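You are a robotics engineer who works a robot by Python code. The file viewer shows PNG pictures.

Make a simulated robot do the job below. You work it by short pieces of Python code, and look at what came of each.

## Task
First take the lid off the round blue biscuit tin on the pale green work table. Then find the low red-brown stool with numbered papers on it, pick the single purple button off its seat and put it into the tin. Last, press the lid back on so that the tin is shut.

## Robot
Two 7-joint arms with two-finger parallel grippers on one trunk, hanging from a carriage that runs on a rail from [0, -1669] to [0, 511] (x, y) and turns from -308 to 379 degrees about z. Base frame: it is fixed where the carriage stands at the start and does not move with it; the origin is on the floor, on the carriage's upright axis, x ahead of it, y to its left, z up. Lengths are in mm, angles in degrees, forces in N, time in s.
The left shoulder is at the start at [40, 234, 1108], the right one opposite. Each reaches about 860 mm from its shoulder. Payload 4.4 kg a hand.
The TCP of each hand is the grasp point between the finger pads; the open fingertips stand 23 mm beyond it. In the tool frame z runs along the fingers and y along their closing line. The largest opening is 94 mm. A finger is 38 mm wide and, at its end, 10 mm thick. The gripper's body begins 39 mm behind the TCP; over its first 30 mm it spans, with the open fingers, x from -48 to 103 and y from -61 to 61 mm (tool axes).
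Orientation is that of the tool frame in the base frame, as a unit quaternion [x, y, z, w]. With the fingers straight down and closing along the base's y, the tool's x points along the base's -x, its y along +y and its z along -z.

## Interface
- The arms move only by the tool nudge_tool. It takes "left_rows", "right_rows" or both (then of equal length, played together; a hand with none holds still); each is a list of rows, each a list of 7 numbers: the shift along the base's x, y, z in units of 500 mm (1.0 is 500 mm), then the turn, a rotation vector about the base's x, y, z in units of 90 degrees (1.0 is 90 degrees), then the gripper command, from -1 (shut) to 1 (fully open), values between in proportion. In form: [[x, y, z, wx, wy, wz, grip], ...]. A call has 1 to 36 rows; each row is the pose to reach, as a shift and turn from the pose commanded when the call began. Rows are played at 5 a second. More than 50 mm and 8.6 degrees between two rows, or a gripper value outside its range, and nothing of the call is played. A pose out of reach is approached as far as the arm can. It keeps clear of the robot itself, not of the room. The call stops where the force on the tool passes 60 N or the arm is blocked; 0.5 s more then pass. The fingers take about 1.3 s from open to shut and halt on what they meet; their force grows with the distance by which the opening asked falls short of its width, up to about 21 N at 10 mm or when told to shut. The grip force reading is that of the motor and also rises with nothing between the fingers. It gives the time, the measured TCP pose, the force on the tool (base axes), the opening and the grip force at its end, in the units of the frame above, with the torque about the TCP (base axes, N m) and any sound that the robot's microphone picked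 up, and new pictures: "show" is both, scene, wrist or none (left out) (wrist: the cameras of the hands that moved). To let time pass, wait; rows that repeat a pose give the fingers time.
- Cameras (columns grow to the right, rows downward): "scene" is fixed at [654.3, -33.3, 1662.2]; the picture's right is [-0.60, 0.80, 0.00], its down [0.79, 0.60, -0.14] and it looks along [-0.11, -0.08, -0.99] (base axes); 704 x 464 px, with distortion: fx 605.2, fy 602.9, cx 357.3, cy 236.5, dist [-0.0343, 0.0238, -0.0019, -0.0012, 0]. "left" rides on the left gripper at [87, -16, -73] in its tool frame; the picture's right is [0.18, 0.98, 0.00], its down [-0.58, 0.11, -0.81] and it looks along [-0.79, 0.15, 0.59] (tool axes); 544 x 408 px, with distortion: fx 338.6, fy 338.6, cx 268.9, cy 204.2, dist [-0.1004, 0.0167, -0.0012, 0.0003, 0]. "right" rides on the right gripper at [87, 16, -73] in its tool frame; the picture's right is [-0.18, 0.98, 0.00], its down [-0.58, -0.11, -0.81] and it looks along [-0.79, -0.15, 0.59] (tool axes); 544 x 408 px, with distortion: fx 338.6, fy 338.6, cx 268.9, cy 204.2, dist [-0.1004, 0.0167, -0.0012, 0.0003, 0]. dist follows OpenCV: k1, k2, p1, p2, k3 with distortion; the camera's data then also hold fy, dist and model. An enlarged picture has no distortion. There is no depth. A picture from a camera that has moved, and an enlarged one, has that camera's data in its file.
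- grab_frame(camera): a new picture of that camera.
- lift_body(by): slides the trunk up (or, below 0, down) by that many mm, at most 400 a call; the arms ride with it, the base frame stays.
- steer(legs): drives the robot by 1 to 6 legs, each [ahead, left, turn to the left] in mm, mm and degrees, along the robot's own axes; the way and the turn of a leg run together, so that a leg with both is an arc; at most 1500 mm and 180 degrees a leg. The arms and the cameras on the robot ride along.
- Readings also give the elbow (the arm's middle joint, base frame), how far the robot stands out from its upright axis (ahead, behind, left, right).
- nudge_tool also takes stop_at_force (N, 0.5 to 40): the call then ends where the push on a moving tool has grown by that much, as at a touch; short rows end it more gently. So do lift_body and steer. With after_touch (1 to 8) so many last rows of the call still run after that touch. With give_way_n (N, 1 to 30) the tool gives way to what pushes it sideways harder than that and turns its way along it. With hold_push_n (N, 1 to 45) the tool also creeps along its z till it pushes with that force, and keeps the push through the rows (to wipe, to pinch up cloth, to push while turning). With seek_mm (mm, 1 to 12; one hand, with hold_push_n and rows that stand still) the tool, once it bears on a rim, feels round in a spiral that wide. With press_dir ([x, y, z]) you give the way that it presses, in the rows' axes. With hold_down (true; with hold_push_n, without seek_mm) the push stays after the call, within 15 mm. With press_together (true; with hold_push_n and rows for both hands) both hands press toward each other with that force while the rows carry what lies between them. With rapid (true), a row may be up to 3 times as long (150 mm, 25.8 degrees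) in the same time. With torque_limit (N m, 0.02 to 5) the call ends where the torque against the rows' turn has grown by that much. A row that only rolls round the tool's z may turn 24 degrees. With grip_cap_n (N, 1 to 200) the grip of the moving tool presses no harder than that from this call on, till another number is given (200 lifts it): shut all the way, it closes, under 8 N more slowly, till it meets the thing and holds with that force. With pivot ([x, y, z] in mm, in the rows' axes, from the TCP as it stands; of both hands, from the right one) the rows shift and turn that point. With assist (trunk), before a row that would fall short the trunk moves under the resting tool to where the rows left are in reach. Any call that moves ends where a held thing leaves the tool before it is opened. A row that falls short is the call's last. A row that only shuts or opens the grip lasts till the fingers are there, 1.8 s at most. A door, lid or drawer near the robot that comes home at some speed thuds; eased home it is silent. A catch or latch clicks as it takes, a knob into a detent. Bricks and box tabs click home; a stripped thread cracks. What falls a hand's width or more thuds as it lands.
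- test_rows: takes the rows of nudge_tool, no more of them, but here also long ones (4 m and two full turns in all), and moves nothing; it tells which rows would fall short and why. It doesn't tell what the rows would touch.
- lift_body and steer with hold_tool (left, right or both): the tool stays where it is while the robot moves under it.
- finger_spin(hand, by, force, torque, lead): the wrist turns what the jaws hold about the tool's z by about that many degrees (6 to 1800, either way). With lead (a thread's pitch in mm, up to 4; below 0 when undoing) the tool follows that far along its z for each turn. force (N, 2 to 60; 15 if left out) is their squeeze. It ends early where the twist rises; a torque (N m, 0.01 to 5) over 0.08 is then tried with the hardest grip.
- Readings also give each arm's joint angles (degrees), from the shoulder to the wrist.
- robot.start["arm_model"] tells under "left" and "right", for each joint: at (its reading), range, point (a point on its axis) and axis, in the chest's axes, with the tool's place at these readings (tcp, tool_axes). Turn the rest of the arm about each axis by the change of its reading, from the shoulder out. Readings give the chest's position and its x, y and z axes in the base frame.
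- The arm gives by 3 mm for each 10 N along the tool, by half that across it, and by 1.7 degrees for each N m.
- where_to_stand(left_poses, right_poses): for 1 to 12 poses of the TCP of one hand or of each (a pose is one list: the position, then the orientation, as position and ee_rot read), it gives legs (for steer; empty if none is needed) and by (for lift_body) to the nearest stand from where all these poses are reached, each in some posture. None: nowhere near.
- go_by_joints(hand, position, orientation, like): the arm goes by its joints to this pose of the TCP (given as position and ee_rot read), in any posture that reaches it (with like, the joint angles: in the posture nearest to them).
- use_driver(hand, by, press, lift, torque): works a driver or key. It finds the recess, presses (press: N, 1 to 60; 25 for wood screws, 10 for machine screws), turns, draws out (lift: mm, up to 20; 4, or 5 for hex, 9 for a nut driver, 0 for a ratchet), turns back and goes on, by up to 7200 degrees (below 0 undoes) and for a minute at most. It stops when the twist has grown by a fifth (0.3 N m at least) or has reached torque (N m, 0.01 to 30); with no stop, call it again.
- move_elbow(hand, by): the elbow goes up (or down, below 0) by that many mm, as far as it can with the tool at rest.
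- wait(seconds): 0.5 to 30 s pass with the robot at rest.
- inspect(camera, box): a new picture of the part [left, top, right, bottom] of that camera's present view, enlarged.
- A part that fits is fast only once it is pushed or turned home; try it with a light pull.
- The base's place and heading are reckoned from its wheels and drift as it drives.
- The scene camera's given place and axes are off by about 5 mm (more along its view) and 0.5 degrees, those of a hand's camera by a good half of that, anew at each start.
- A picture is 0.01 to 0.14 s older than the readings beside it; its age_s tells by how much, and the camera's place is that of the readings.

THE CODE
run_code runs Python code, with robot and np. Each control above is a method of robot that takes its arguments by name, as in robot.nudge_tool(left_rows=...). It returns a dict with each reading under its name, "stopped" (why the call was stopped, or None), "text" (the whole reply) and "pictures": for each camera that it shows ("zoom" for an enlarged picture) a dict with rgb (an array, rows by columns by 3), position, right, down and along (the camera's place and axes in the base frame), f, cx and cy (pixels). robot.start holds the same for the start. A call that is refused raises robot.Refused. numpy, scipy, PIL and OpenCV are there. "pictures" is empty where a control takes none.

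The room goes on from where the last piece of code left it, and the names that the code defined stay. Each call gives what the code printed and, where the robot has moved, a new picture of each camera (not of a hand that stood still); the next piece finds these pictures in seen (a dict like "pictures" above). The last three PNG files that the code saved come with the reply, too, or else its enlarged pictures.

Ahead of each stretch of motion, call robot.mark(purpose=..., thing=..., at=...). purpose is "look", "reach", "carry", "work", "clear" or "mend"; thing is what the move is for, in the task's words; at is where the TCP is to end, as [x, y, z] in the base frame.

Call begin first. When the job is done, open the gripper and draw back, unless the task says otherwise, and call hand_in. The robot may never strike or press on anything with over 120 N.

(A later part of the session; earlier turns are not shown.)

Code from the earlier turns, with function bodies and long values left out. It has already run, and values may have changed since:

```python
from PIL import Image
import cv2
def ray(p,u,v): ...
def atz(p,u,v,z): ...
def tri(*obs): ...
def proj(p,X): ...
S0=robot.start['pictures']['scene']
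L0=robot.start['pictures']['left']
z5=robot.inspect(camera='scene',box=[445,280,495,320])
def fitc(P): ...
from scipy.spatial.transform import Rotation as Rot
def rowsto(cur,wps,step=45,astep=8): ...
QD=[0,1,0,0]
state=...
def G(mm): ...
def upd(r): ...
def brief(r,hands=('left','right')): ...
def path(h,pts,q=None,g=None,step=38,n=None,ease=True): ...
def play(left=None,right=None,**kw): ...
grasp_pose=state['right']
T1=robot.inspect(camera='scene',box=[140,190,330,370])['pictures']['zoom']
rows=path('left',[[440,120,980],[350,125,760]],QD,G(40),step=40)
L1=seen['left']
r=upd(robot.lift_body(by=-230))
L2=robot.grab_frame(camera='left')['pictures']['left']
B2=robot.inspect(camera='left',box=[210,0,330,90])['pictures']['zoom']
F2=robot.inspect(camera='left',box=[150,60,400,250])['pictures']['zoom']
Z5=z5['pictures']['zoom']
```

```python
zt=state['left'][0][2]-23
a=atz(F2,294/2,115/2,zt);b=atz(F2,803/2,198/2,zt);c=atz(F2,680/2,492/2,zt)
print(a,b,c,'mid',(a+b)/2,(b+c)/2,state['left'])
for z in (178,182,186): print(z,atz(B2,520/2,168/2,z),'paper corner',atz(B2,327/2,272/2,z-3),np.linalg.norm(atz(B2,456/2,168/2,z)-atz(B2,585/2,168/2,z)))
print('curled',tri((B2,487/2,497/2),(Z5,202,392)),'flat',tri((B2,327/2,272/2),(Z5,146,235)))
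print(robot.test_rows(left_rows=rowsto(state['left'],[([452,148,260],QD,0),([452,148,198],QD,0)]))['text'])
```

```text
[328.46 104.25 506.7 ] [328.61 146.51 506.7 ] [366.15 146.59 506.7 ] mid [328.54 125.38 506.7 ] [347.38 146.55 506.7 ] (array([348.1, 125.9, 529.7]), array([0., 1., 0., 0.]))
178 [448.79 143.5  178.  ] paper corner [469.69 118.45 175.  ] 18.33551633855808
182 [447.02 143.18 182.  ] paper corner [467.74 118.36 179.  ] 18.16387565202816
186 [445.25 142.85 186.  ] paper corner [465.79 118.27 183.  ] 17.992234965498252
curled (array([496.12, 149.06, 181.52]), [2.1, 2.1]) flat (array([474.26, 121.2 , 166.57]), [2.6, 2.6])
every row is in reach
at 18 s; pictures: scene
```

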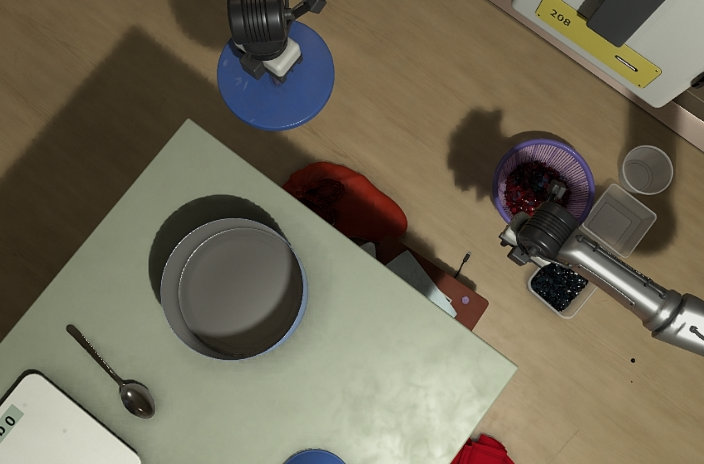

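```python
QB=(Rot.from_euler('z',-15,degrees=True)*Rot.from_quat(QD)).as_quat()
rows=path('left',[[425,139,370],[448,143.5,245]],QB,G(33),step=36)
print(robot.test_rows(left_rows=rows)['text'])
robot.mark(purpose='reach',thing='purple button on the stool',at=[448,143.5,204])
r=play(left=rows)
B3=robot.inspect(camera='left',box=[190,20,370,155])['pictures']['zoom']
Image.fromarray(np.clip((B3['rgb']/255.)**0.6*255,0,255).astype(np.uint8)).resize((1088,820),Image.LANCZOS).save('a.png')
```

```text
every row is in reach
t 20.7 stopped None
left ('position', [445.5, 144.6, 245.0]) ('ee_rot', [0.131, 0.991, -0.002, -0.002]) ('ft_force', [0.4, 0.8, 0.1]) ('torque', [0.01, -0.02, -0.01]) ('opening', 33.8) ('grasp_force', 0.1) ('elbow', [309.2, 335.9, 636.9]) ('joint angles', [49.8, 20.1, -108.0, 63.7, 62.7, -47.9, 45.5])
chest [-0.7, 1.2, 877.1] travel [-95.0, 675.0]
  | left joints allow a turn about the tool's z of: [220.0, -180.0]
at 21 s; pictures: scene, left, a.png
```

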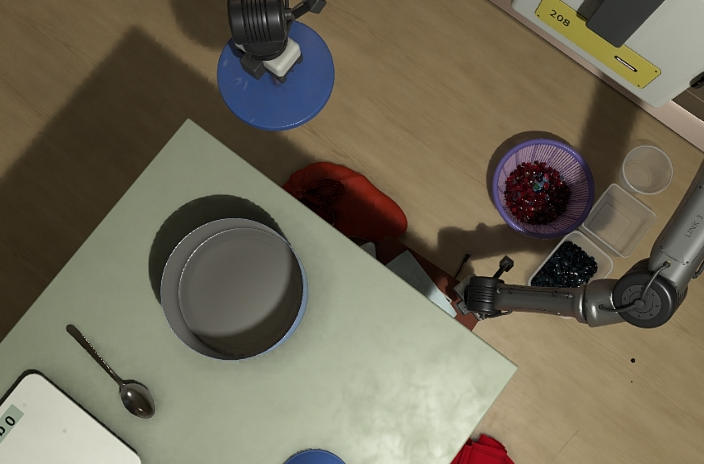

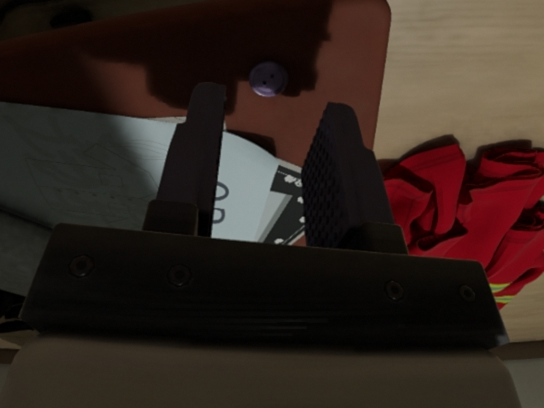

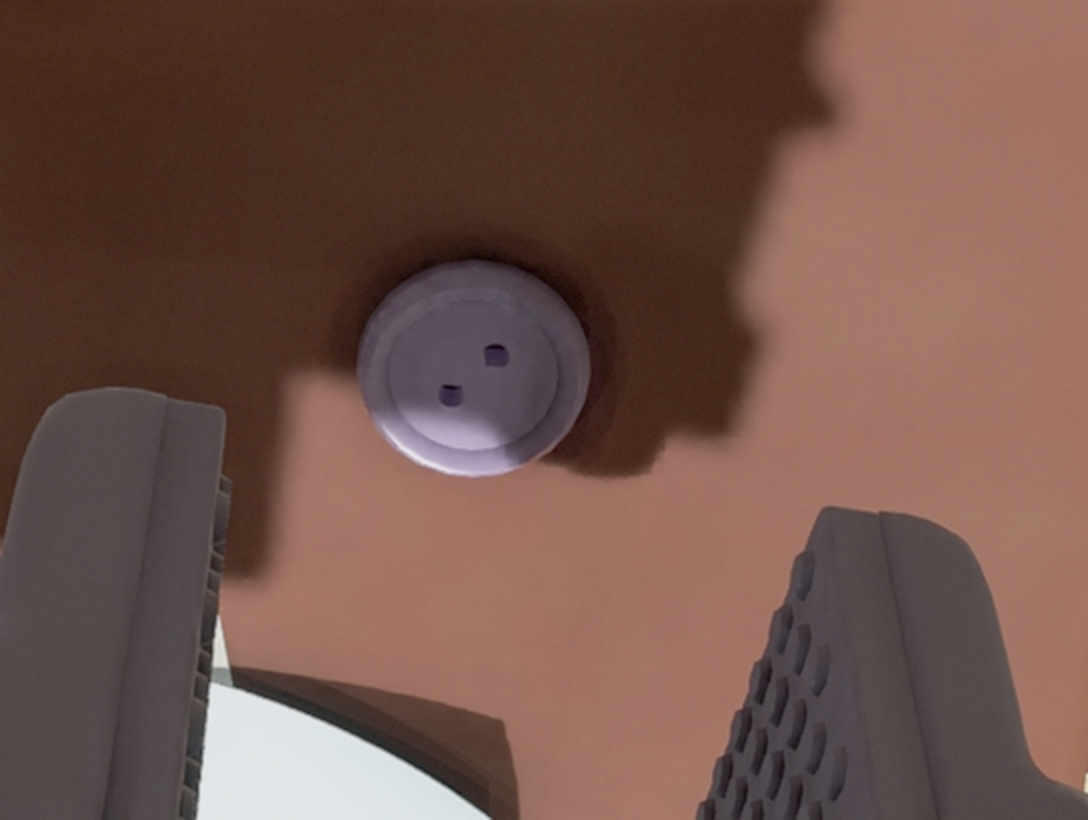

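```python
for z in (176,180,184,188):
    print(z,atz(B3,473/2,375/2,z),atz(B2,520/2,168/2,z),'dia',np.linalg.norm(atz(B3,358/2,368/2,z-1.5)-atz(B3,591/2,368/2,z-1.5)),np.linalg.norm(atz(B2,456/2,168/2,z)-atz(B2,585/2,168/2,z)))
print(tri((B3,473/2,375/2),(B2,520/2,168/2)))
print(tri((B3,473/2,375/2),(Z5,297,230)))
L3=seen['left']
print('paper corner',tri((B3,218/2,617/2),(B2,327/2,272/2)))
print('shadow',tri((B3,503/2,720/2),(B2,472/2,420/2)))
zt=state['left'][0][2]-23
a=atz(B3,225/2,408/2,zt);b=atz(B3,824/2,507/2,zt);print(a,b,(a+b)/2, state['left'][0]+Rot.from_quat(state['left'][1]).apply([19,0,23]))
```

```text
176 [450.38 144.74 176.  ] [449.67 143.66 176.  ] dia 19.279896683831414 18.42133668182302
180 [447.79 144.97 180.  ] [447.9  143.34 180.  ] dia 18.748770053422863 18.24969599529314
184 [445.2 145.2 184. ] [446.13 143.02 184.  ] dia 18.217643423014263 18.078055308763187
188 [442.61 145.42 188.  ] [444.36 142.69 188.  ] dia 17.686516792605683 17.906414622233306
(array([450.4 , 144.22, 175.27]), [0.6, 0.6])
(array([454.24, 146.53, 170.96]), [2.1, 2.1])
paper corner (array([467.63, 119.49, 181.64]), [1.6, 1.6])
shadow (array([487.6 , 143.89, 176.03]), [0.9, 0.9])
[421.64 133.15 222.  ] [430.92 167.45 222.  ] [426.28 150.3  222.  ] [427.05 149.46 222.07]
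at 21 s; pictures: none, as the robot has not moved
```

```python
zs=[240,235,230,225,220,216,213,210.5]+list(np.arange(209,193,-1.4))
z0=state['left'][0][2]
rows=[[2.0*min(1,(i+1)/4)/500,-0.3*min(1,(i+1)/4)/500,float(z-z0)/500,0,0,0,G(33)] for i,z in enumerate(zs)]
r=play(left=rows,stop_at_force=2.5)
B4=robot.inspect(camera='left',box=[190,60,370,195])['pictures']['zoom']
Image.fromarray(np.clip((B4['rgb']/255.)**0.55*255,0,255).astype(np.uint8)).resize((1088,820),Image.LANCZOS).save('a.png')
```

```text
t 24.1 stopped stopped in row 15 (left hand): the force on the tool changed by as much as was asked; the commanded pose now lies on the row's line, as far along as the tool got
left ('position', [448.7, 143.2, 203.5]) ('ee_rot', [0.131, 0.991, -0.001, -0.001]) ('ft_force', [-0.7, 0.7, 0.8]) ('torque', [0.0, -0.02, 0.02]) ('opening', 33.7) ('grasp_force', 0.0) ('elbow', [295.5, 299.2, 609.5]) ('joint angles', [45.0, 14.3, -106.2, 49.6, 65.8, -43.8, 37.3])
chest [-0.6, 1.1, 877.1] travel [-94.0, 676.0]
  | left joints allow a turn about the tool's z of: [210.0, -180.0]
  | stopped in row 15 (left hand): the force on the tool changed by as much as was asked; the commanded pose now lies on the row's line, as far along as the tool got
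at 24 s; pictures: scene, left, a.png
```

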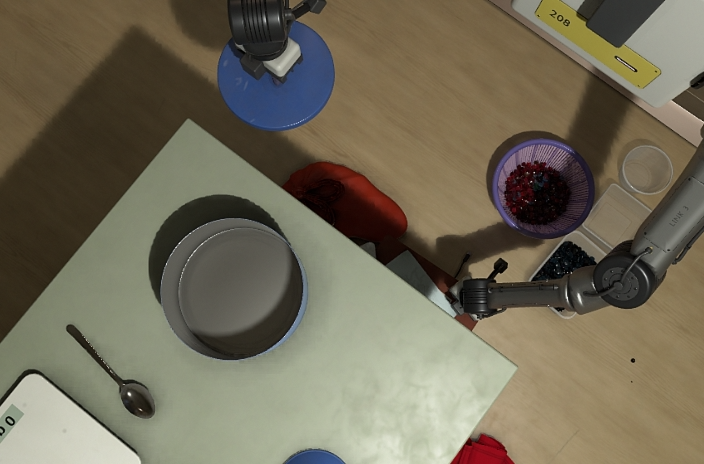

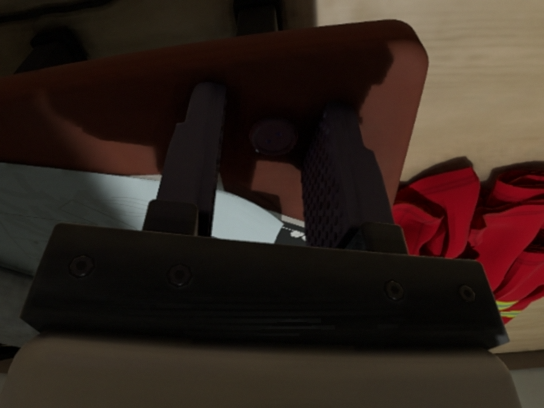

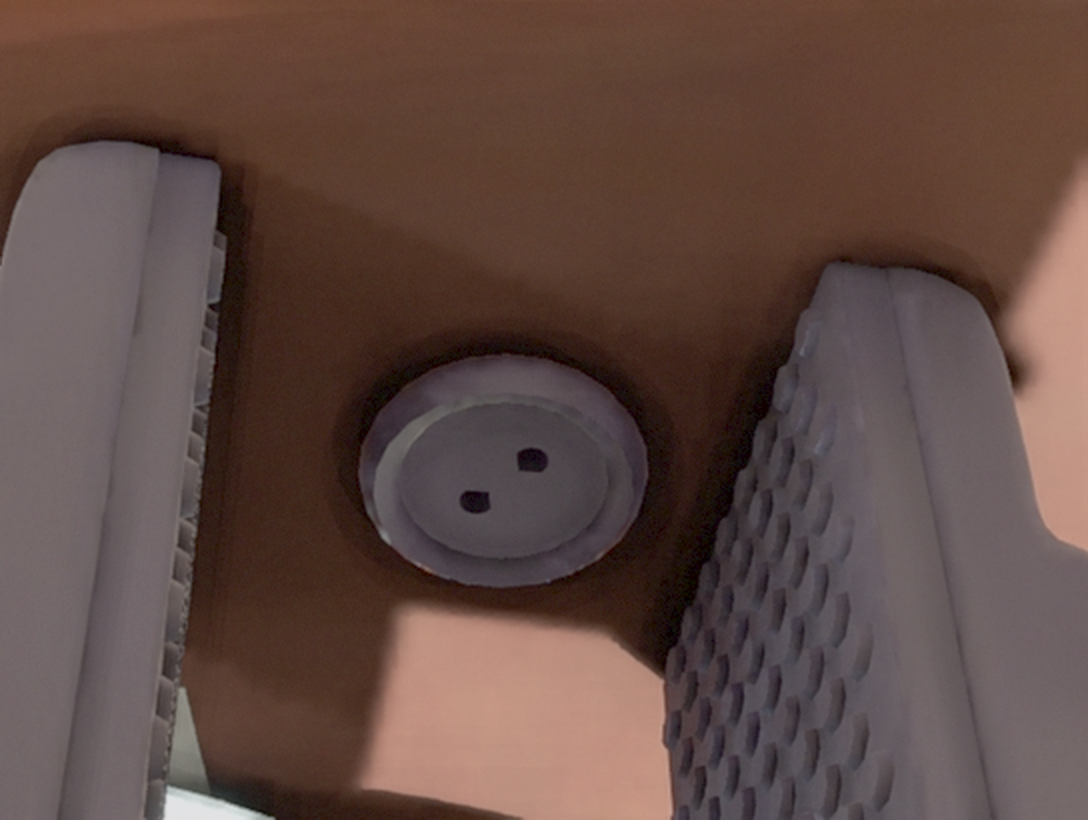

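```python
r=play(left=[[0,0,0,0,0,0,-1]],grip_cap_n=12)
if 13<r['left_opening']<21:
    robot.mark(purpose='carry',thing='purple button',at=[440,143,240])
    r=play(left=[[x/500,0,z/500,0,0,0,-1] for x,z in((0,4),(-1,14),(-5,28),(-8,37))])
B5=robot.inspect(camera='left',box=[190,60,370,195])['pictures']['zoom']
Image.fromarray(np.clip((B5['rgb']/255.)**0.55*255,0,255).astype(np.uint8)).resize((1088,820),Image.LANCZOS).save('a.png')
```

```text
t 25.7 stopped None
left ('position', [448.7, 144.1, 204.0]) ('ee_rot', [0.131, 0.991, -0.001, -0.001]) ('ft_force', [0.5, -0.3, 0.0]) ('torque', [0.0, -0.01, -0.01]) ('opening', 17.4) ('grasp_force', 12.6) ('elbow', [295.5, 299.2, 609.5]) ('joint angles', [44.9, 14.4, -106.2, 49.7, 65.8, -43.7, 37.3])
chest [-0.5, 1.2, 877.1] travel [-94.0, 676.0]
  | left joints allow a turn about the tool's z of: [210.0, -180.0]
t 27.0 stopped None
left ('position', [440.8, 140.5, 241.2]) ('ee_rot', [0.132, 0.991, -0.001, -0.001]) ('ft_force', [0.0, 0.1, -0.2]) ('torque', [-0.02, 0.02, -0.02]) ('opening', 17.4) ('grasp_force', 11.7) ('elbow', [307.1, 330.0, 630.2]) ('joint angles', [48.4, 19.8, -106.6, 63.4, 60.9, -48.5, 45.8])
chest [-0.6, 1.0, 877.1] travel [-94.0, 676.0]
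  | left joints allow a turn about the tool's z of: [220.0, -180.0]
at 27 s; pictures: scene, left, a.png
```

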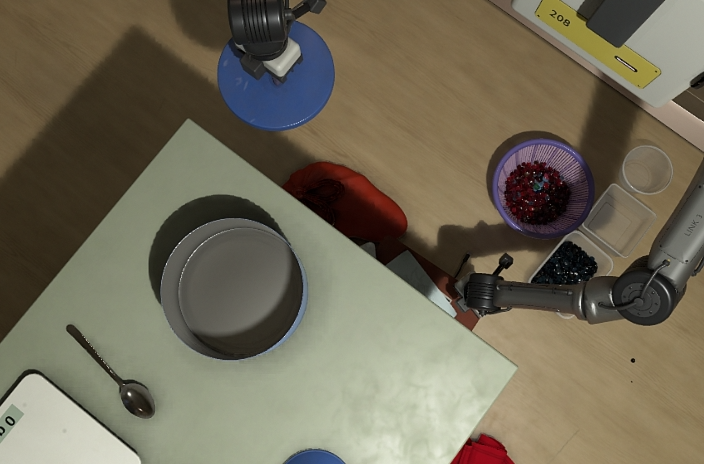

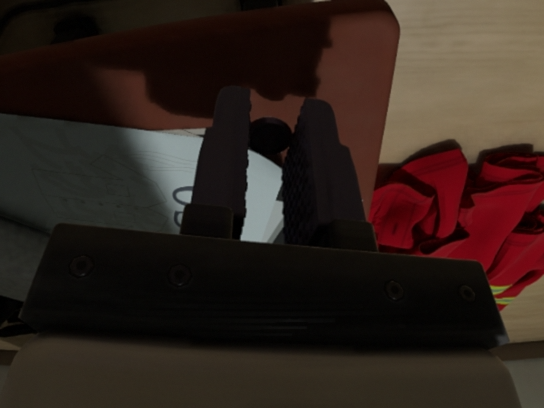

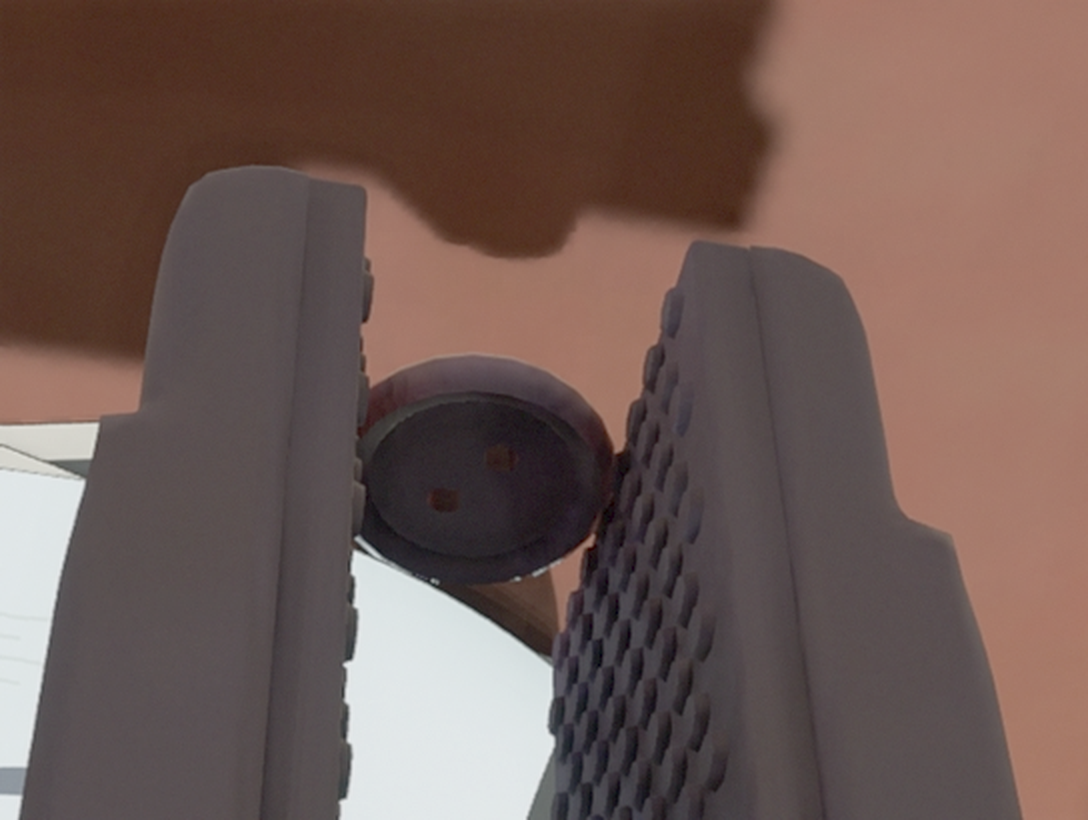

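```python
robot.mark(purpose='carry',thing='purple button',at=[697,-191,780])
r=upd(robot.lift_body(by=231));brief(r)
q=state['left'][1]
for y in (-191,100,149):
    print(y,robot.test_rows(left_rows=rowsto(state['left'],[([450,142,800],q,-1),([520,145,890],q,-1),([697,y,900],q,-1),([697,y,778],q,-1)]))['text'])
print(robot.where_to_stand(left_poses=[[697,-191,900,*QB],[697,-191,778,*QB]])['text'])
print('funnel',tri((S0,315,449),(L0,200,108)),atz(S0,315,449,800))
```

```text
t 30.3 stopped None
left ('position', [441.6, 141.9, 472.9]) ('ee_rot', [0.132, 0.991, -0.001, -0.001]) ('ft_force', [0.5, -0.7, -0.1]) ('torque', [0.0, 0.02, 0.01]) ('opening', 17.4) ('grasp_force', 12.1) ('elbow', [307.4, 333.5, 863.5]) ('joint angles', [48.9, 19.9, -107.4, 63.9, 61.2, -48.2, 46.4])
right ('position', [399.8, -399.6, 942.1]) ('ee_rot', [0.0, 1.0, -0.001, 0.0]) ('ft_force', [-1.2, 0.1, -0.8]) ('torque', [-0.01, 0.0, -0.02]) ('opening', 20.1) ('grasp_force', 21.1) ('elbow', [139.8, -598.3, 1099.7]) ('joint angles', [84.8, 79.4, -84.9, 122.0, -90.8, 90.6, -137.4])
chest [0.5, 0.9, 1107.5] travel [-325.0, 445.0]
-191 left hand would fall short: row 3, 4 (row 3: joint 2 at its end (1 is at the shoulder); short by 95.0 mm and 0.0 degrees; no clear posture reaches the last pose from here; with assist the robot looks for a place from which the rows are in reach)
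100 every row is in reach
149 every row is in reach
legs: [[0.0, 0.0, -60.0]]
by: -100.0
funnel (array([849.1 ,  39.59, 719.09]), [7.7, 7.7]) [830.28  26.53 800.  ]
at 30 s; pictures: scene, right, left
```

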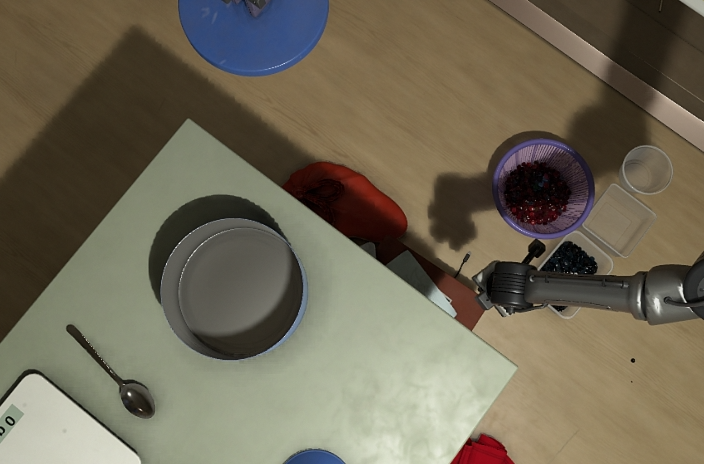

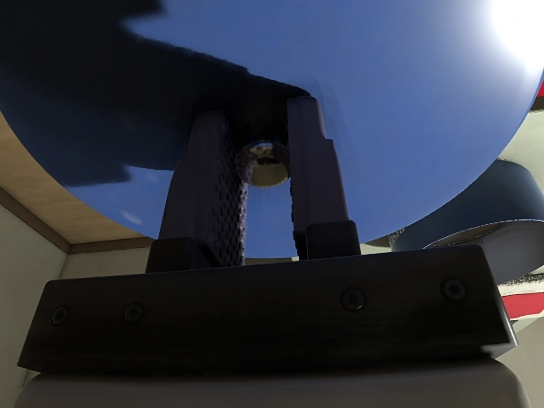

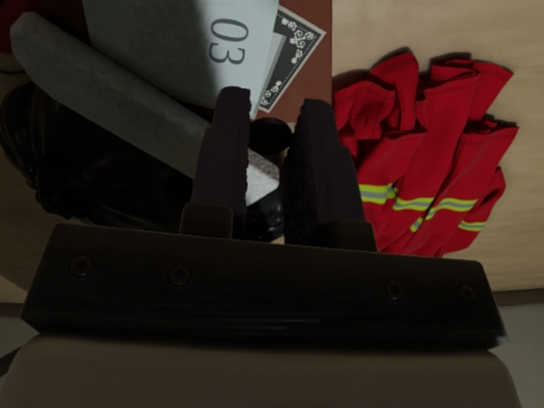

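```python
refS=robot.inspect(camera='scene',box=[170,0,340,110])['pictures']['zoom']
refR=robot.inspect(camera='right',box=[384,140,544,260])['pictures']['zoom']
ref_state=dict(state); ref_base=r['robot x, y, heading']; print(ref_base)
rows=path('left',[[445,138,700],[470,132,840],[560,122,898],[697,109,900]],None,-1,step=40)
print(len(rows),robot.test_rows(left_rows=rows)['text'])
P=state['left'][0]+np.array(rows)[:,:3]*500;print(P[8:16])
r=play(left=rows)
```

```text
[0.6, -0.9, -0.1]
19 every row is in reach
[[451.2  135.96 766.19]
 [458.18 134.39 802.53]
 [467.31 132.53 833.36]
 [483.5  130.08 858.77]
 [514.34 126.68 882.5 ]
 [549.89 123.04 896.79]
 [582.67 119.69 898.66]
 [616.62 116.37 899.37]]
t 34.6 stopped None
left ('position', [695.5, 110.1, 900.8]) ('ee_rot', [0.132, 0.991, -0.001, -0.001]) ('ft_force', [-0.2, 0.1, 0.1]) ('torque', [0.01, 0.03, -0.01]) ('opening', 17.4) ('grasp_force', 12.1) ('elbow', [413.1, 276.4, 1082.0]) ('joint angles', [86.7, 11.0, -90.8, 46.5, 88.8, -86.8, 20.5])
chest [-0.3, 0.8, 1104.1] travel [-325.0, 445.0]
  | left joints allow a turn about the tool's z of: [190.0, -150.0]
at 35 s; pictures: scene, left, 056_zoom.png, 057_zoom.png
```

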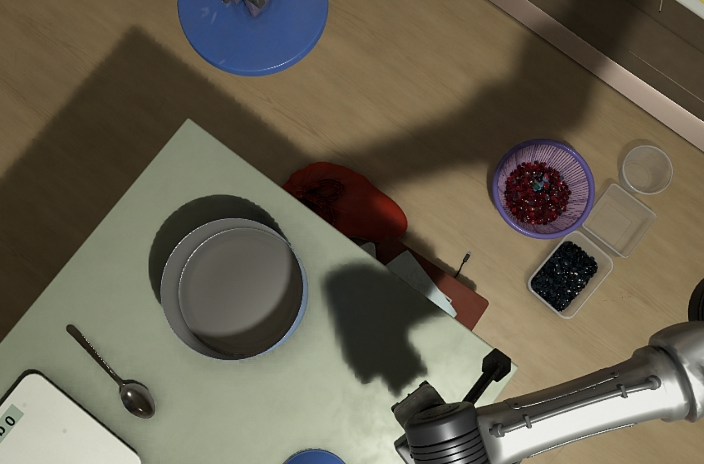

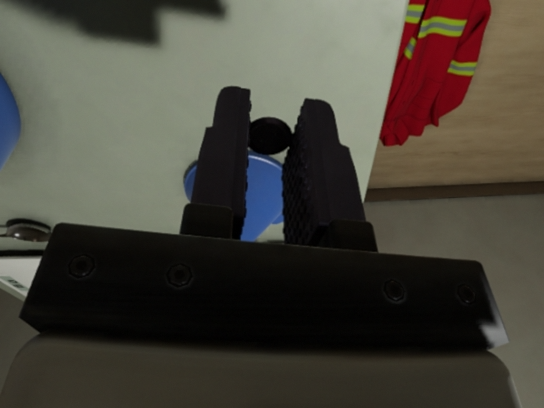

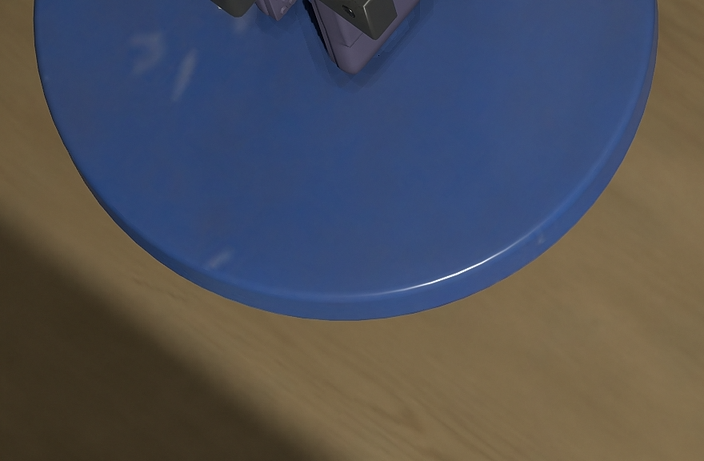

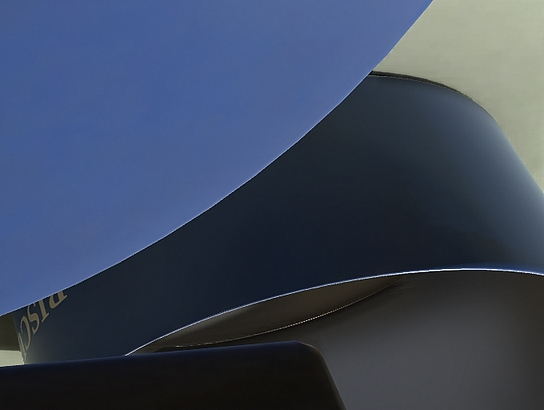

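```python
refS2=robot.inspect(camera='scene',box=[170,0,340,110])['pictures']['zoom']; ref2=dict(state); print(ref2)
r=upd(robot.steer(legs=[[0,-300,0]]));brief(r);print(r['robot x, y, heading'])
Image.fromarray(robot.grab_frame(camera='left')['pictures']['left']['rgb']).resize((1088,816),Image.LANCZOS).save('a.png')
```

```text
{'left': (array([695.5, 110.1, 900.8]), array([ 0.13,  0.99, -0.  , -0.  ])), 'right': (array([ 400.8, -399.8,  941.6]), array([ 0.,  1., -0.,  0.]))}
t 36.8 stopped None
left ('position', [693.6, -185.4, 900.5]) ('ee_rot', [0.129, 0.992, -0.001, -0.001]) ('ft_force', [-0.6, 1.0, -0.7]) ('torque', [-0.01, -0.03, -0.03]) ('opening', 17.4) ('grasp_force', 12.3) ('elbow', [408.9, -25.3, 1082.8]) ('joint angles', [86.7, 11.0, -90.8, 46.4, 88.8, -86.7, 20.4])
right ('position', [403.6, -698.1, 942.3]) ('ee_rot', [-0.004, 1.0, 0.0, 0.0]) ('ft_force', [-0.8, -0.3, -1.3]) ('torque', [-0.03, 0.0, 0.0]) ('opening', 20.1) ('grasp_force', 20.9) ('elbow', [145.4, -895.6, 1095.8]) ('joint angles', [85.2, 79.3, -84.6, 122.0, -90.4, 91.1, -137.3])
chest [0.1, -300.1, 1104.3] travel [-321.0, 449.0]
[1.1, -299.3, 0.3]
at 37 s; pictures: scene, right, left, a.png
```

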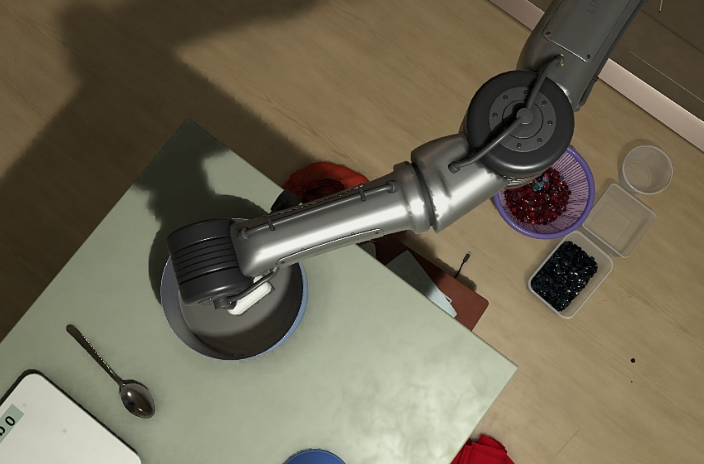

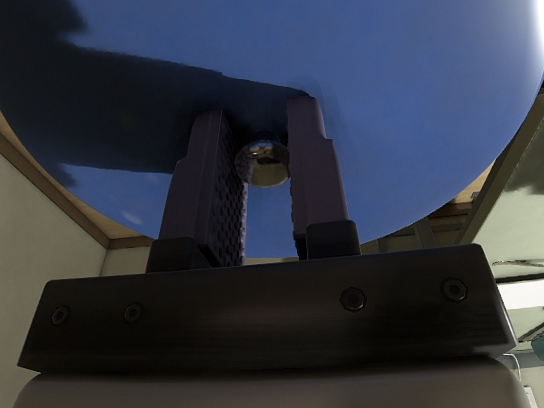

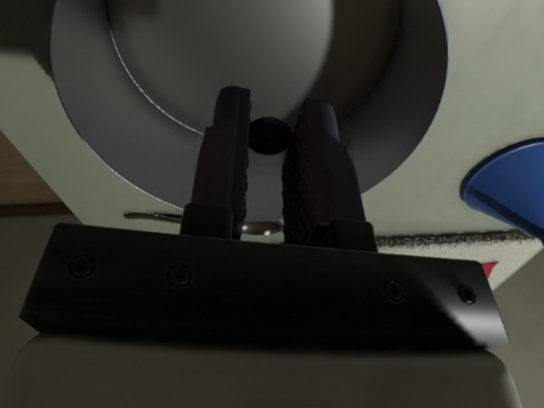

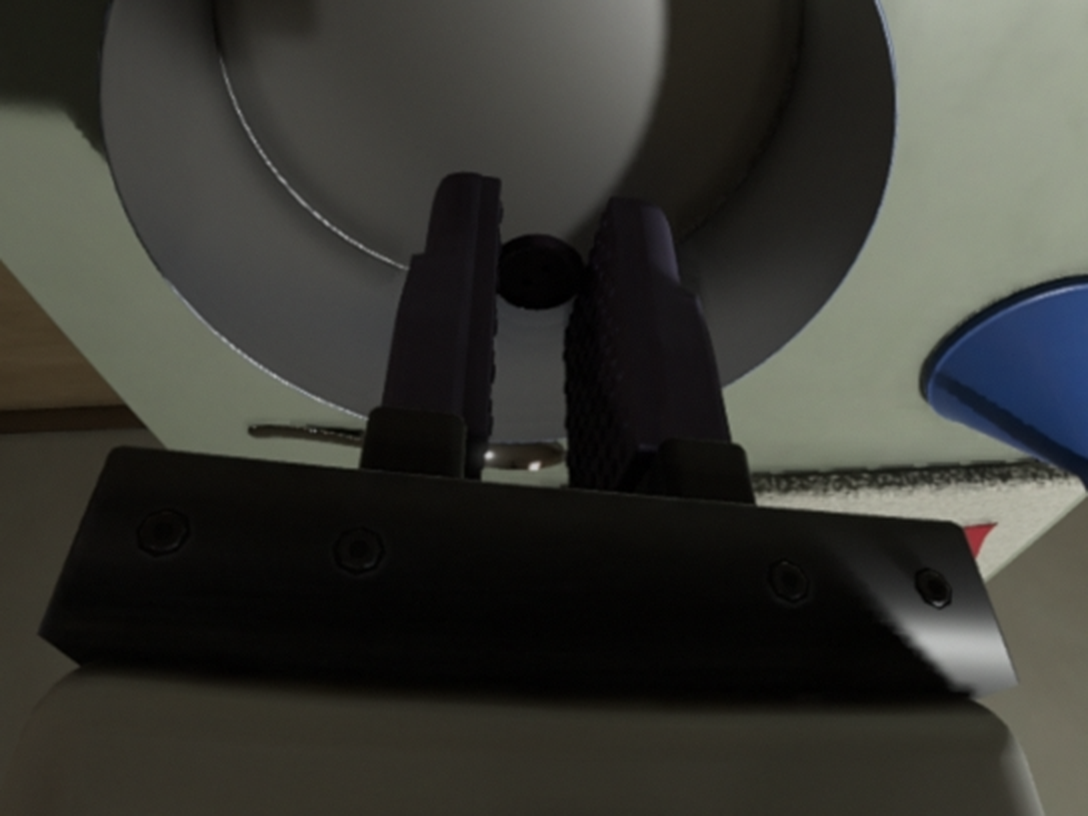

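```python
L6=seen['left']
rim=[(108,10),(101,90),(113,180),(160,270),(240,350),(340,406),(735,378),(810,320),(870,230),(896,110),(880,5)]
fl=[(215,20),(235,103),(275,170),(340,232),(400,267),(735,190),(780,115),(800,40)]
for z in (828,832,836): print(z,fitc([atz(L6,u/2,v/2,z) for u,v in rim]))
for z in (744,748,752): print(z,fitc([atz(L6,u/2,v/2,z) for u,v in fl]))
e=[(350,71),(164,262),(335,435),(527,245),(218,128),(218,386),(470,119),(470,377)]
print(fitc([atz(T1,u,v,832) for u,v in e]))
print(robot.test_rows(left_rows=rowsto(state['left'],[([697,-191,860],state['left'][1],-1),([697,-191,778],state['left'][1],-1)]))['text'])
```

```text
828 (array([ 721.99, -196.91,  101.54]), np.float64(0.5927575700621475))
832 (array([ 718.81, -196.4 ,   98.78]), np.float64(0.5766061374982883))
836 (array([ 715.63, -195.89,   96.01]), np.float64(0.5604547052863467))
744 (array([ 723.46, -197.19,  100.42]), np.float64(0.5188225532429698))
748 (array([ 721.41, -196.86,   98.68]), np.float64(0.5098308284692621))
752 (array([ 719.36, -196.53,   96.94]), np.float64(0.5008391024660881))
(array([ 722.33, -197.22,   97.55]), np.float64(1.0838723688708285))
every row is in reach
at 37 s; pictures: scene
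```

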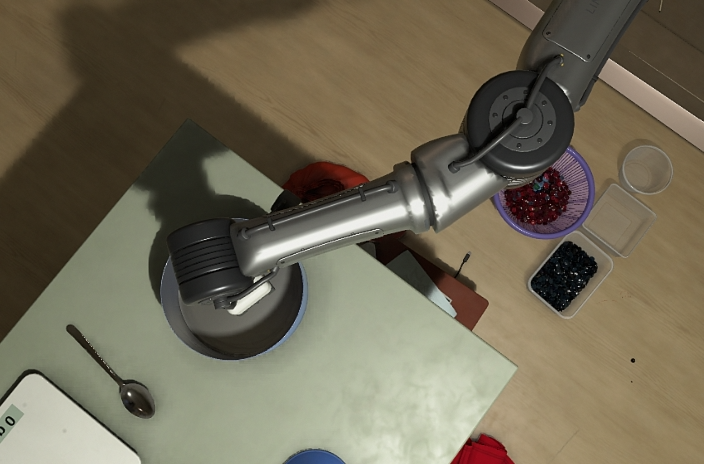

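```python
r=play(left=path('left',[[697,-191,808]],None,-1,n=5))
z0=state['left'][0][2]
r=play(left=[[0,0,float(z-z0)/500,0,0,0,-1] for z in (803,798,793,789,786,783,781)],stop_at_force=2.5)
```

```text
t 38.3 stopped None
left ('position', [696.8, -190.9, 807.6]) ('ee_rot', [0.129, 0.992, -0.001, -0.001]) ('ft_force', [0.4, 0.5, -0.7]) ('torque', [0.03, 0.02, 0.0]) ('opening', 17.4) ('grasp_force', 12.5) ('elbow', [403.2, -55.3, 1030.4]) ('joint angles', [78.7, 6.4, -90.7, 37.0, 84.9, -79.9, 15.9])
chest [-0.4, -302.6, 1103.6] travel [-321.0, 449.0]
  | left joints allow a turn about the tool's z of: [180.0, -150.0]
t 40.3 stopped None
left ('position', [697.7, -192.4, 781.9]) ('ee_rot', [0.129, 0.992, -0.002, -0.001]) ('ft_force', [0.0, 0.0, -0.3]) ('torque', [-0.01, -0.03, 0.02]) ('opening', 17.4) ('grasp_force', 12.0) ('elbow', [405.7, -69.9, 1017.0]) ('joint angles', [76.4, 3.9, -90.3, 31.4, 84.1, -77.9, 13.1])
chest [-0.4, -302.7, 1103.6] travel [-321.0, 449.0]
  | left joints allow a turn about the tool's z of: [180.0, -160.0]
at 40 s; pictures: scene, left
```

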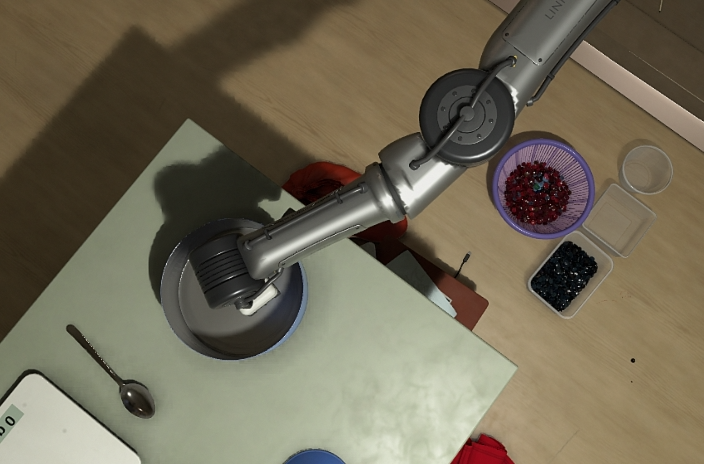

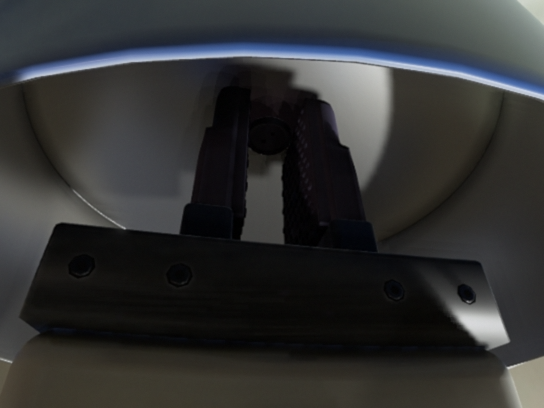

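```python
robot.mark(purpose='clear',thing='purple button',at=[690,-190,905])
r=play(left=[[0,0,0,0,0,0,G(34)]])
if r['left_opening']>24:
    r=play(left=path('left',[[697,-192,840],[688,-190,905]],None,G(34),n=6))
B7=robot.inspect(camera='left',box=[150,0,390,180])['pictures']['zoom']
Image.fromarray(np.clip((B7['rgb']/255.)**0.6*255,0,255).astype(np.uint8)).save('a.png')
```

```text
t 41.1 stopped None
left ('position', [697.6, -192.4, 781.8]) ('ee_rot', [0.129, 0.992, -0.002, -0.001]) ('ft_force', [0.2, 0.1, -0.3]) ('torque', [-0.02, -0.02, 0.03]) ('opening', 34.0) ('grasp_force', 0.1) ('elbow', [405.7, -69.9, 1017.0]) ('joint angles', [76.4, 3.9, -90.3, 31.5, 84.1, -77.9, 13.1])
chest [-0.4, -302.8, 1103.6] travel [-321.0, 449.0]
  | left joints allow a turn about the tool's z of: [180.0, -160.0]
t 42.8 stopped None
left ('position', [687.4, -189.3, 905.0]) ('ee_rot', [0.129, 0.992, -0.001, -0.001]) ('ft_force', [0.0, 0.1, -0.1]) ('torque', [-0.01, -0.01, 0.02]) ('opening', 34.0) ('grasp_force', 0.0) ('elbow', [410.4, -16.7, 1085.3]) ('joint angles', [87.2, 12.2, -90.8, 49.9, 89.0, -87.2, 22.6])
chest [-0.5, -302.2, 1102.9] travel [-321.0, 449.0]
  | left joints allow a turn about the tool's z of: [190.0, -150.0]
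at 43 s; pictures: scene, left, a.png
```

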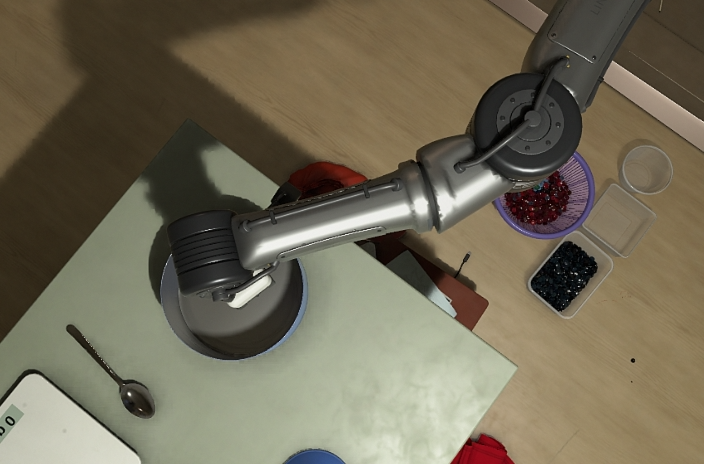

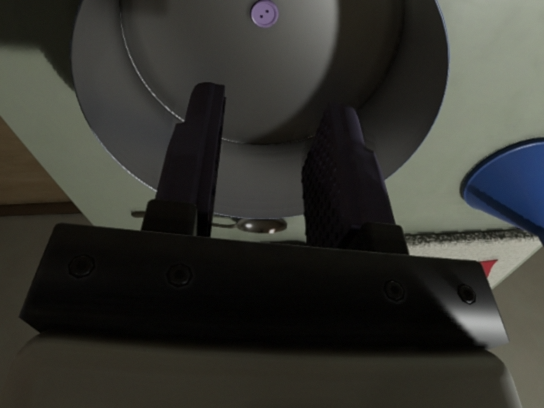

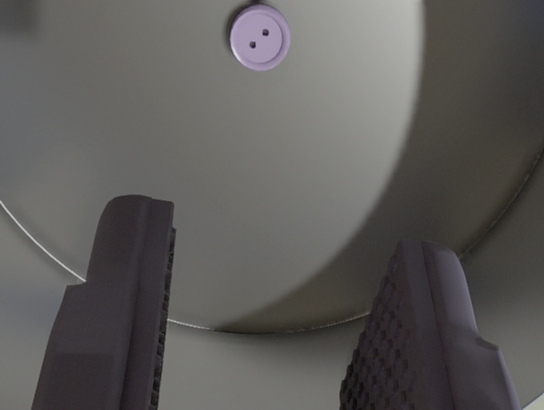

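```python
robot.mark(purpose='carry',thing='lid of the blue biscuit tin',at=[719,-196,890])
r=upd(robot.steer(legs=[[0,300,0]]));brief(r);print(r['robot x, y, heading'])
newS=robot.inspect(camera='scene',box=[170,0,340,110])['pictures']['zoom']
newR=robot.inspect(camera='right',box=[384,140,544,260])['pictures']['zoom']
T2=robot.inspect(camera='scene',box=[140,190,330,370])['pictures']['zoom']
```

```text
t 45.3 stopped None
left ('position', [688.4, 110.9, 906.6]) ('ee_rot', [0.126, 0.992, -0.002, -0.001]) ('ft_force', [0.0, -0.8, 0.2]) ('torque', [0.01, 0.01, 0.05]) ('opening', 34.0) ('grasp_force', 0.0) ('elbow', [412.2, 281.3, 1084.1]) ('joint angles', [87.2, 12.2, -90.7, 49.6, 89.0, -87.2, 22.4])
right ('position', [405.1, -400.4, 942.3]) ('ee_rot', [-0.004, 1.0, 0.001, 0.0]) ('ft_force', [0.4, 0.2, -1.0]) ('torque', [0.02, 0.01, -0.02]) ('opening', 20.1) ('grasp_force', 20.5) ('elbow', [147.5, -600.2, 1096.4]) ('joint angles', [85.3, 79.3, -84.5, 122.0, -90.3, 91.2, -137.3])
chest [-0.1, -6.3, 1102.8] travel [-320.0, 450.0]
[2.1, -8.0, 0.4]
at 45 s; pictures: scene, right, left, 075_zoom.png, 076_zoom.png, 077_zoom.png
```

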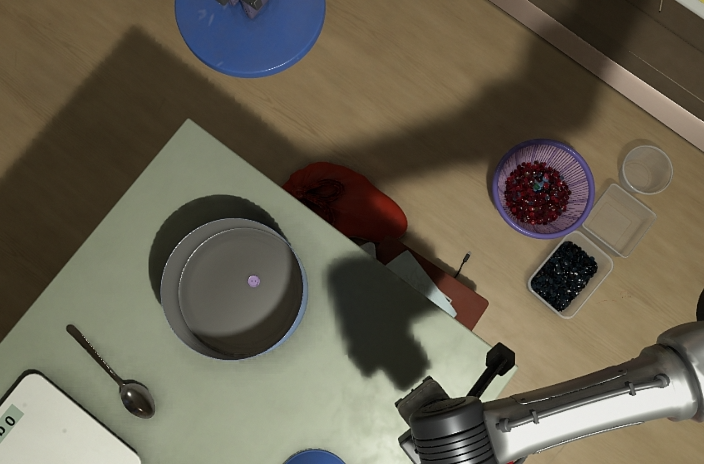

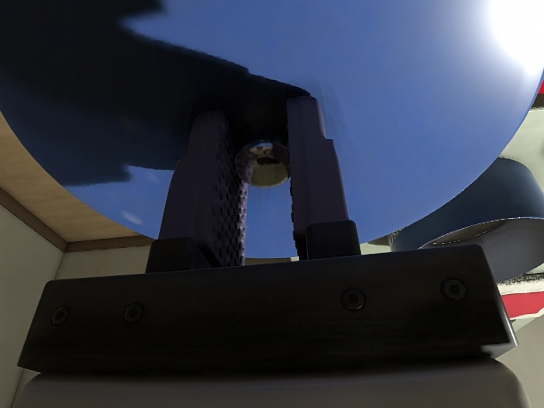

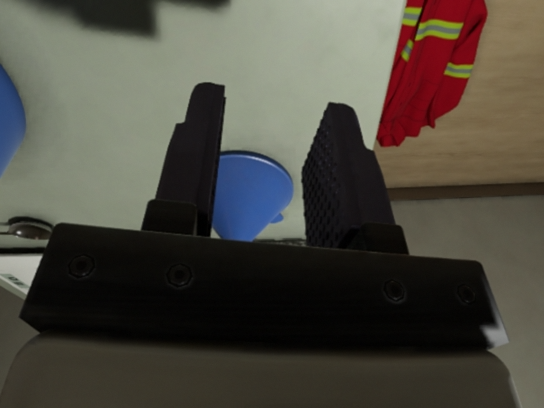

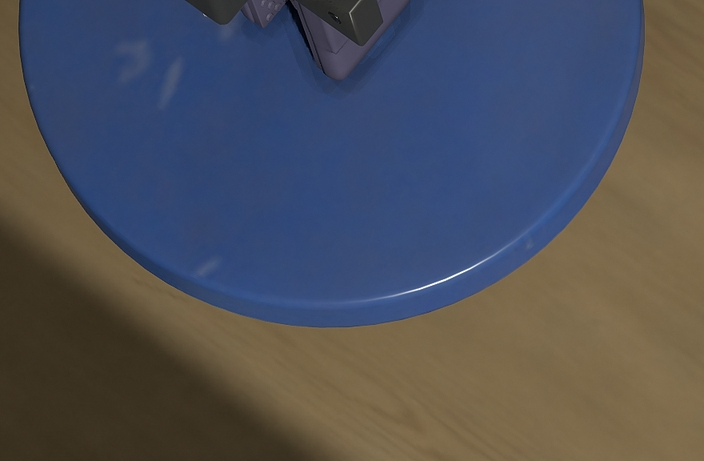

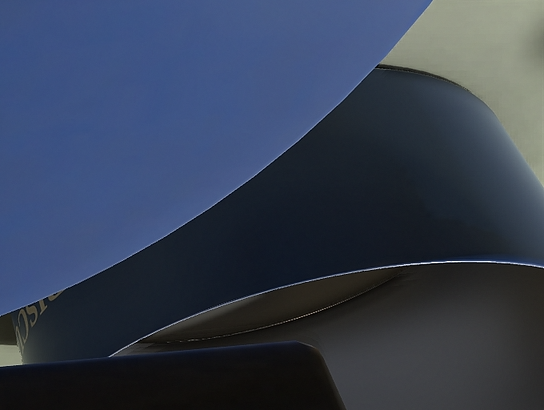

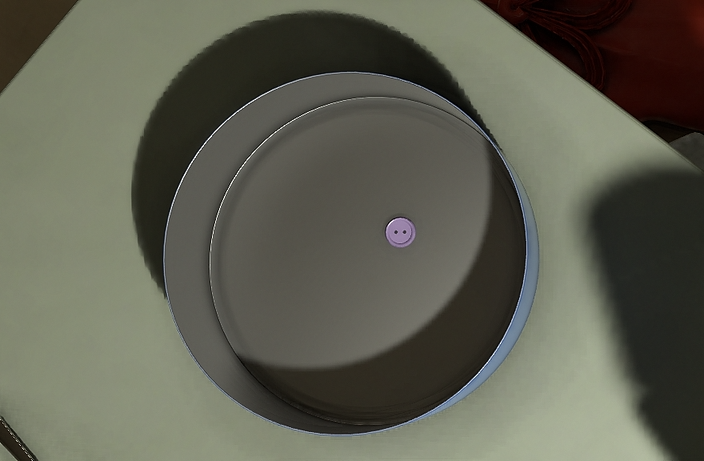

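```python
def lidfit(p,zc):
    # lower outline of the lid against the floor
    rgb=p['rgb'].astype(float); b=rgb[...,2]-rgb[...,0]
    m=(b>8).astype(np.uint8)
    cs,_=cv2.findContours(m,cv2.RETR_EXTERNAL,cv2.CHAIN_APPROX_NONE);c=max(cs,key=len)[:,0]
    c=c[c[:,1]>60]
    return fitc([atz(p,u,v,zc) for u,v in c[::5]])
for n,p,s in(('ref',refS,ref_state['right'][0]),('ref2',refS2,ref2['right'][0]),('new',newS,state['right'][0])):
    f=lidfit(p,s[2]-40);print(n,f,s,f[0][:2]-s[:2])
print(atz(refS,350,73,919),atz(newS,334,79,919))
print(np.abs(T2['rgb'][:,:540].astype(int)-T1['rgb'][:,:540]).mean())
print(state['right'][1].tolist(),grasp_pose[1].tolist())
```

```text
ref (array([ 401.49, -396.76,  100.26]), np.float64(1.6482673348388772)) [ 399.8 -399.6  942.1] [1.69 2.84]
ref2 (array([ 401.59, -397.76,  100.47]), np.float64(1.5866361836341412)) [ 400.8 -399.8  941.6] [0.79 2.04]
new (array([ 405.95, -399.08,  100.49]), np.float64(1.5742407472749989)) [ 405.1 -400.4  942.3] [0.85 1.32]
[ 419.82 -378.55  919.  ] [ 424.46 -381.34  919.  ]
1.018594842130634
[-0.004, 1.0, 0.001, 0.0] [0.0, 1.0, -0.001, 0.0]
at 45 s; pictures: none, as the robot has not moved
```

```python
QL=(Rot.from_euler('z',-55,degrees=True)*Rot.from_quat(QD)).as_quat()
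rr_=path('right',[[600,-280,930],[700,-208,903],[719.7,-195.3,886]],grasp_pose[1],-1,n=15)
lr_=path('left',[[560,110,1060]],QL,1.0,n=15)
print(robot.test_rows(left_rows=lr_,right_rows=rr_)['text'])
r=play(left=lr_,right=rr_)
T3=robot.inspect(camera='scene',box=[140,190,330,370])['pictures']['zoom']
```

```text
every row is in reach
t 48.8 stopped None
left ('position', [559.0, 110.6, 1058.0]) ('ee_rot', [0.462, 0.887, 0.002, 0.0]) ('ft_force', [-0.1, -0.2, 0.1]) ('torque', [-0.01, 0.03, 0.02]) ('opening', 92.4) ('grasp_force', 0.1) ('elbow', [375.7, 376.1, 1162.0]) ('joint angles', [99.3, 27.4, -84.7, 88.4, 97.9, -99.8, 6.3])
right ('position', [721.2, -194.7, 887.1]) ('ee_rot', [-0.001, 1.0, -0.003, 0.0]) ('ft_force', [0.7, 0.0, -1.7]) ('torque', [-0.01, -0.01, 0.03]) ('opening', 20.1) ('grasp_force', 20.7) ('elbow', [411.1, -302.6, 1068.8]) ('joint angles', [84.8, 14.9, -88.0, 39.0, -94.0, 86.7, -155.4])
chest [0.0, -5.9, 1101.9] travel [-320.0, 450.0]
  | left joints allow a turn about the tool's z of: [170.0, -170.0]
  | right joints allow a turn about the tool's z of: [330.0, -10.0]
at 49 s; pictures: scene, right, left, 081_zoom.png
```

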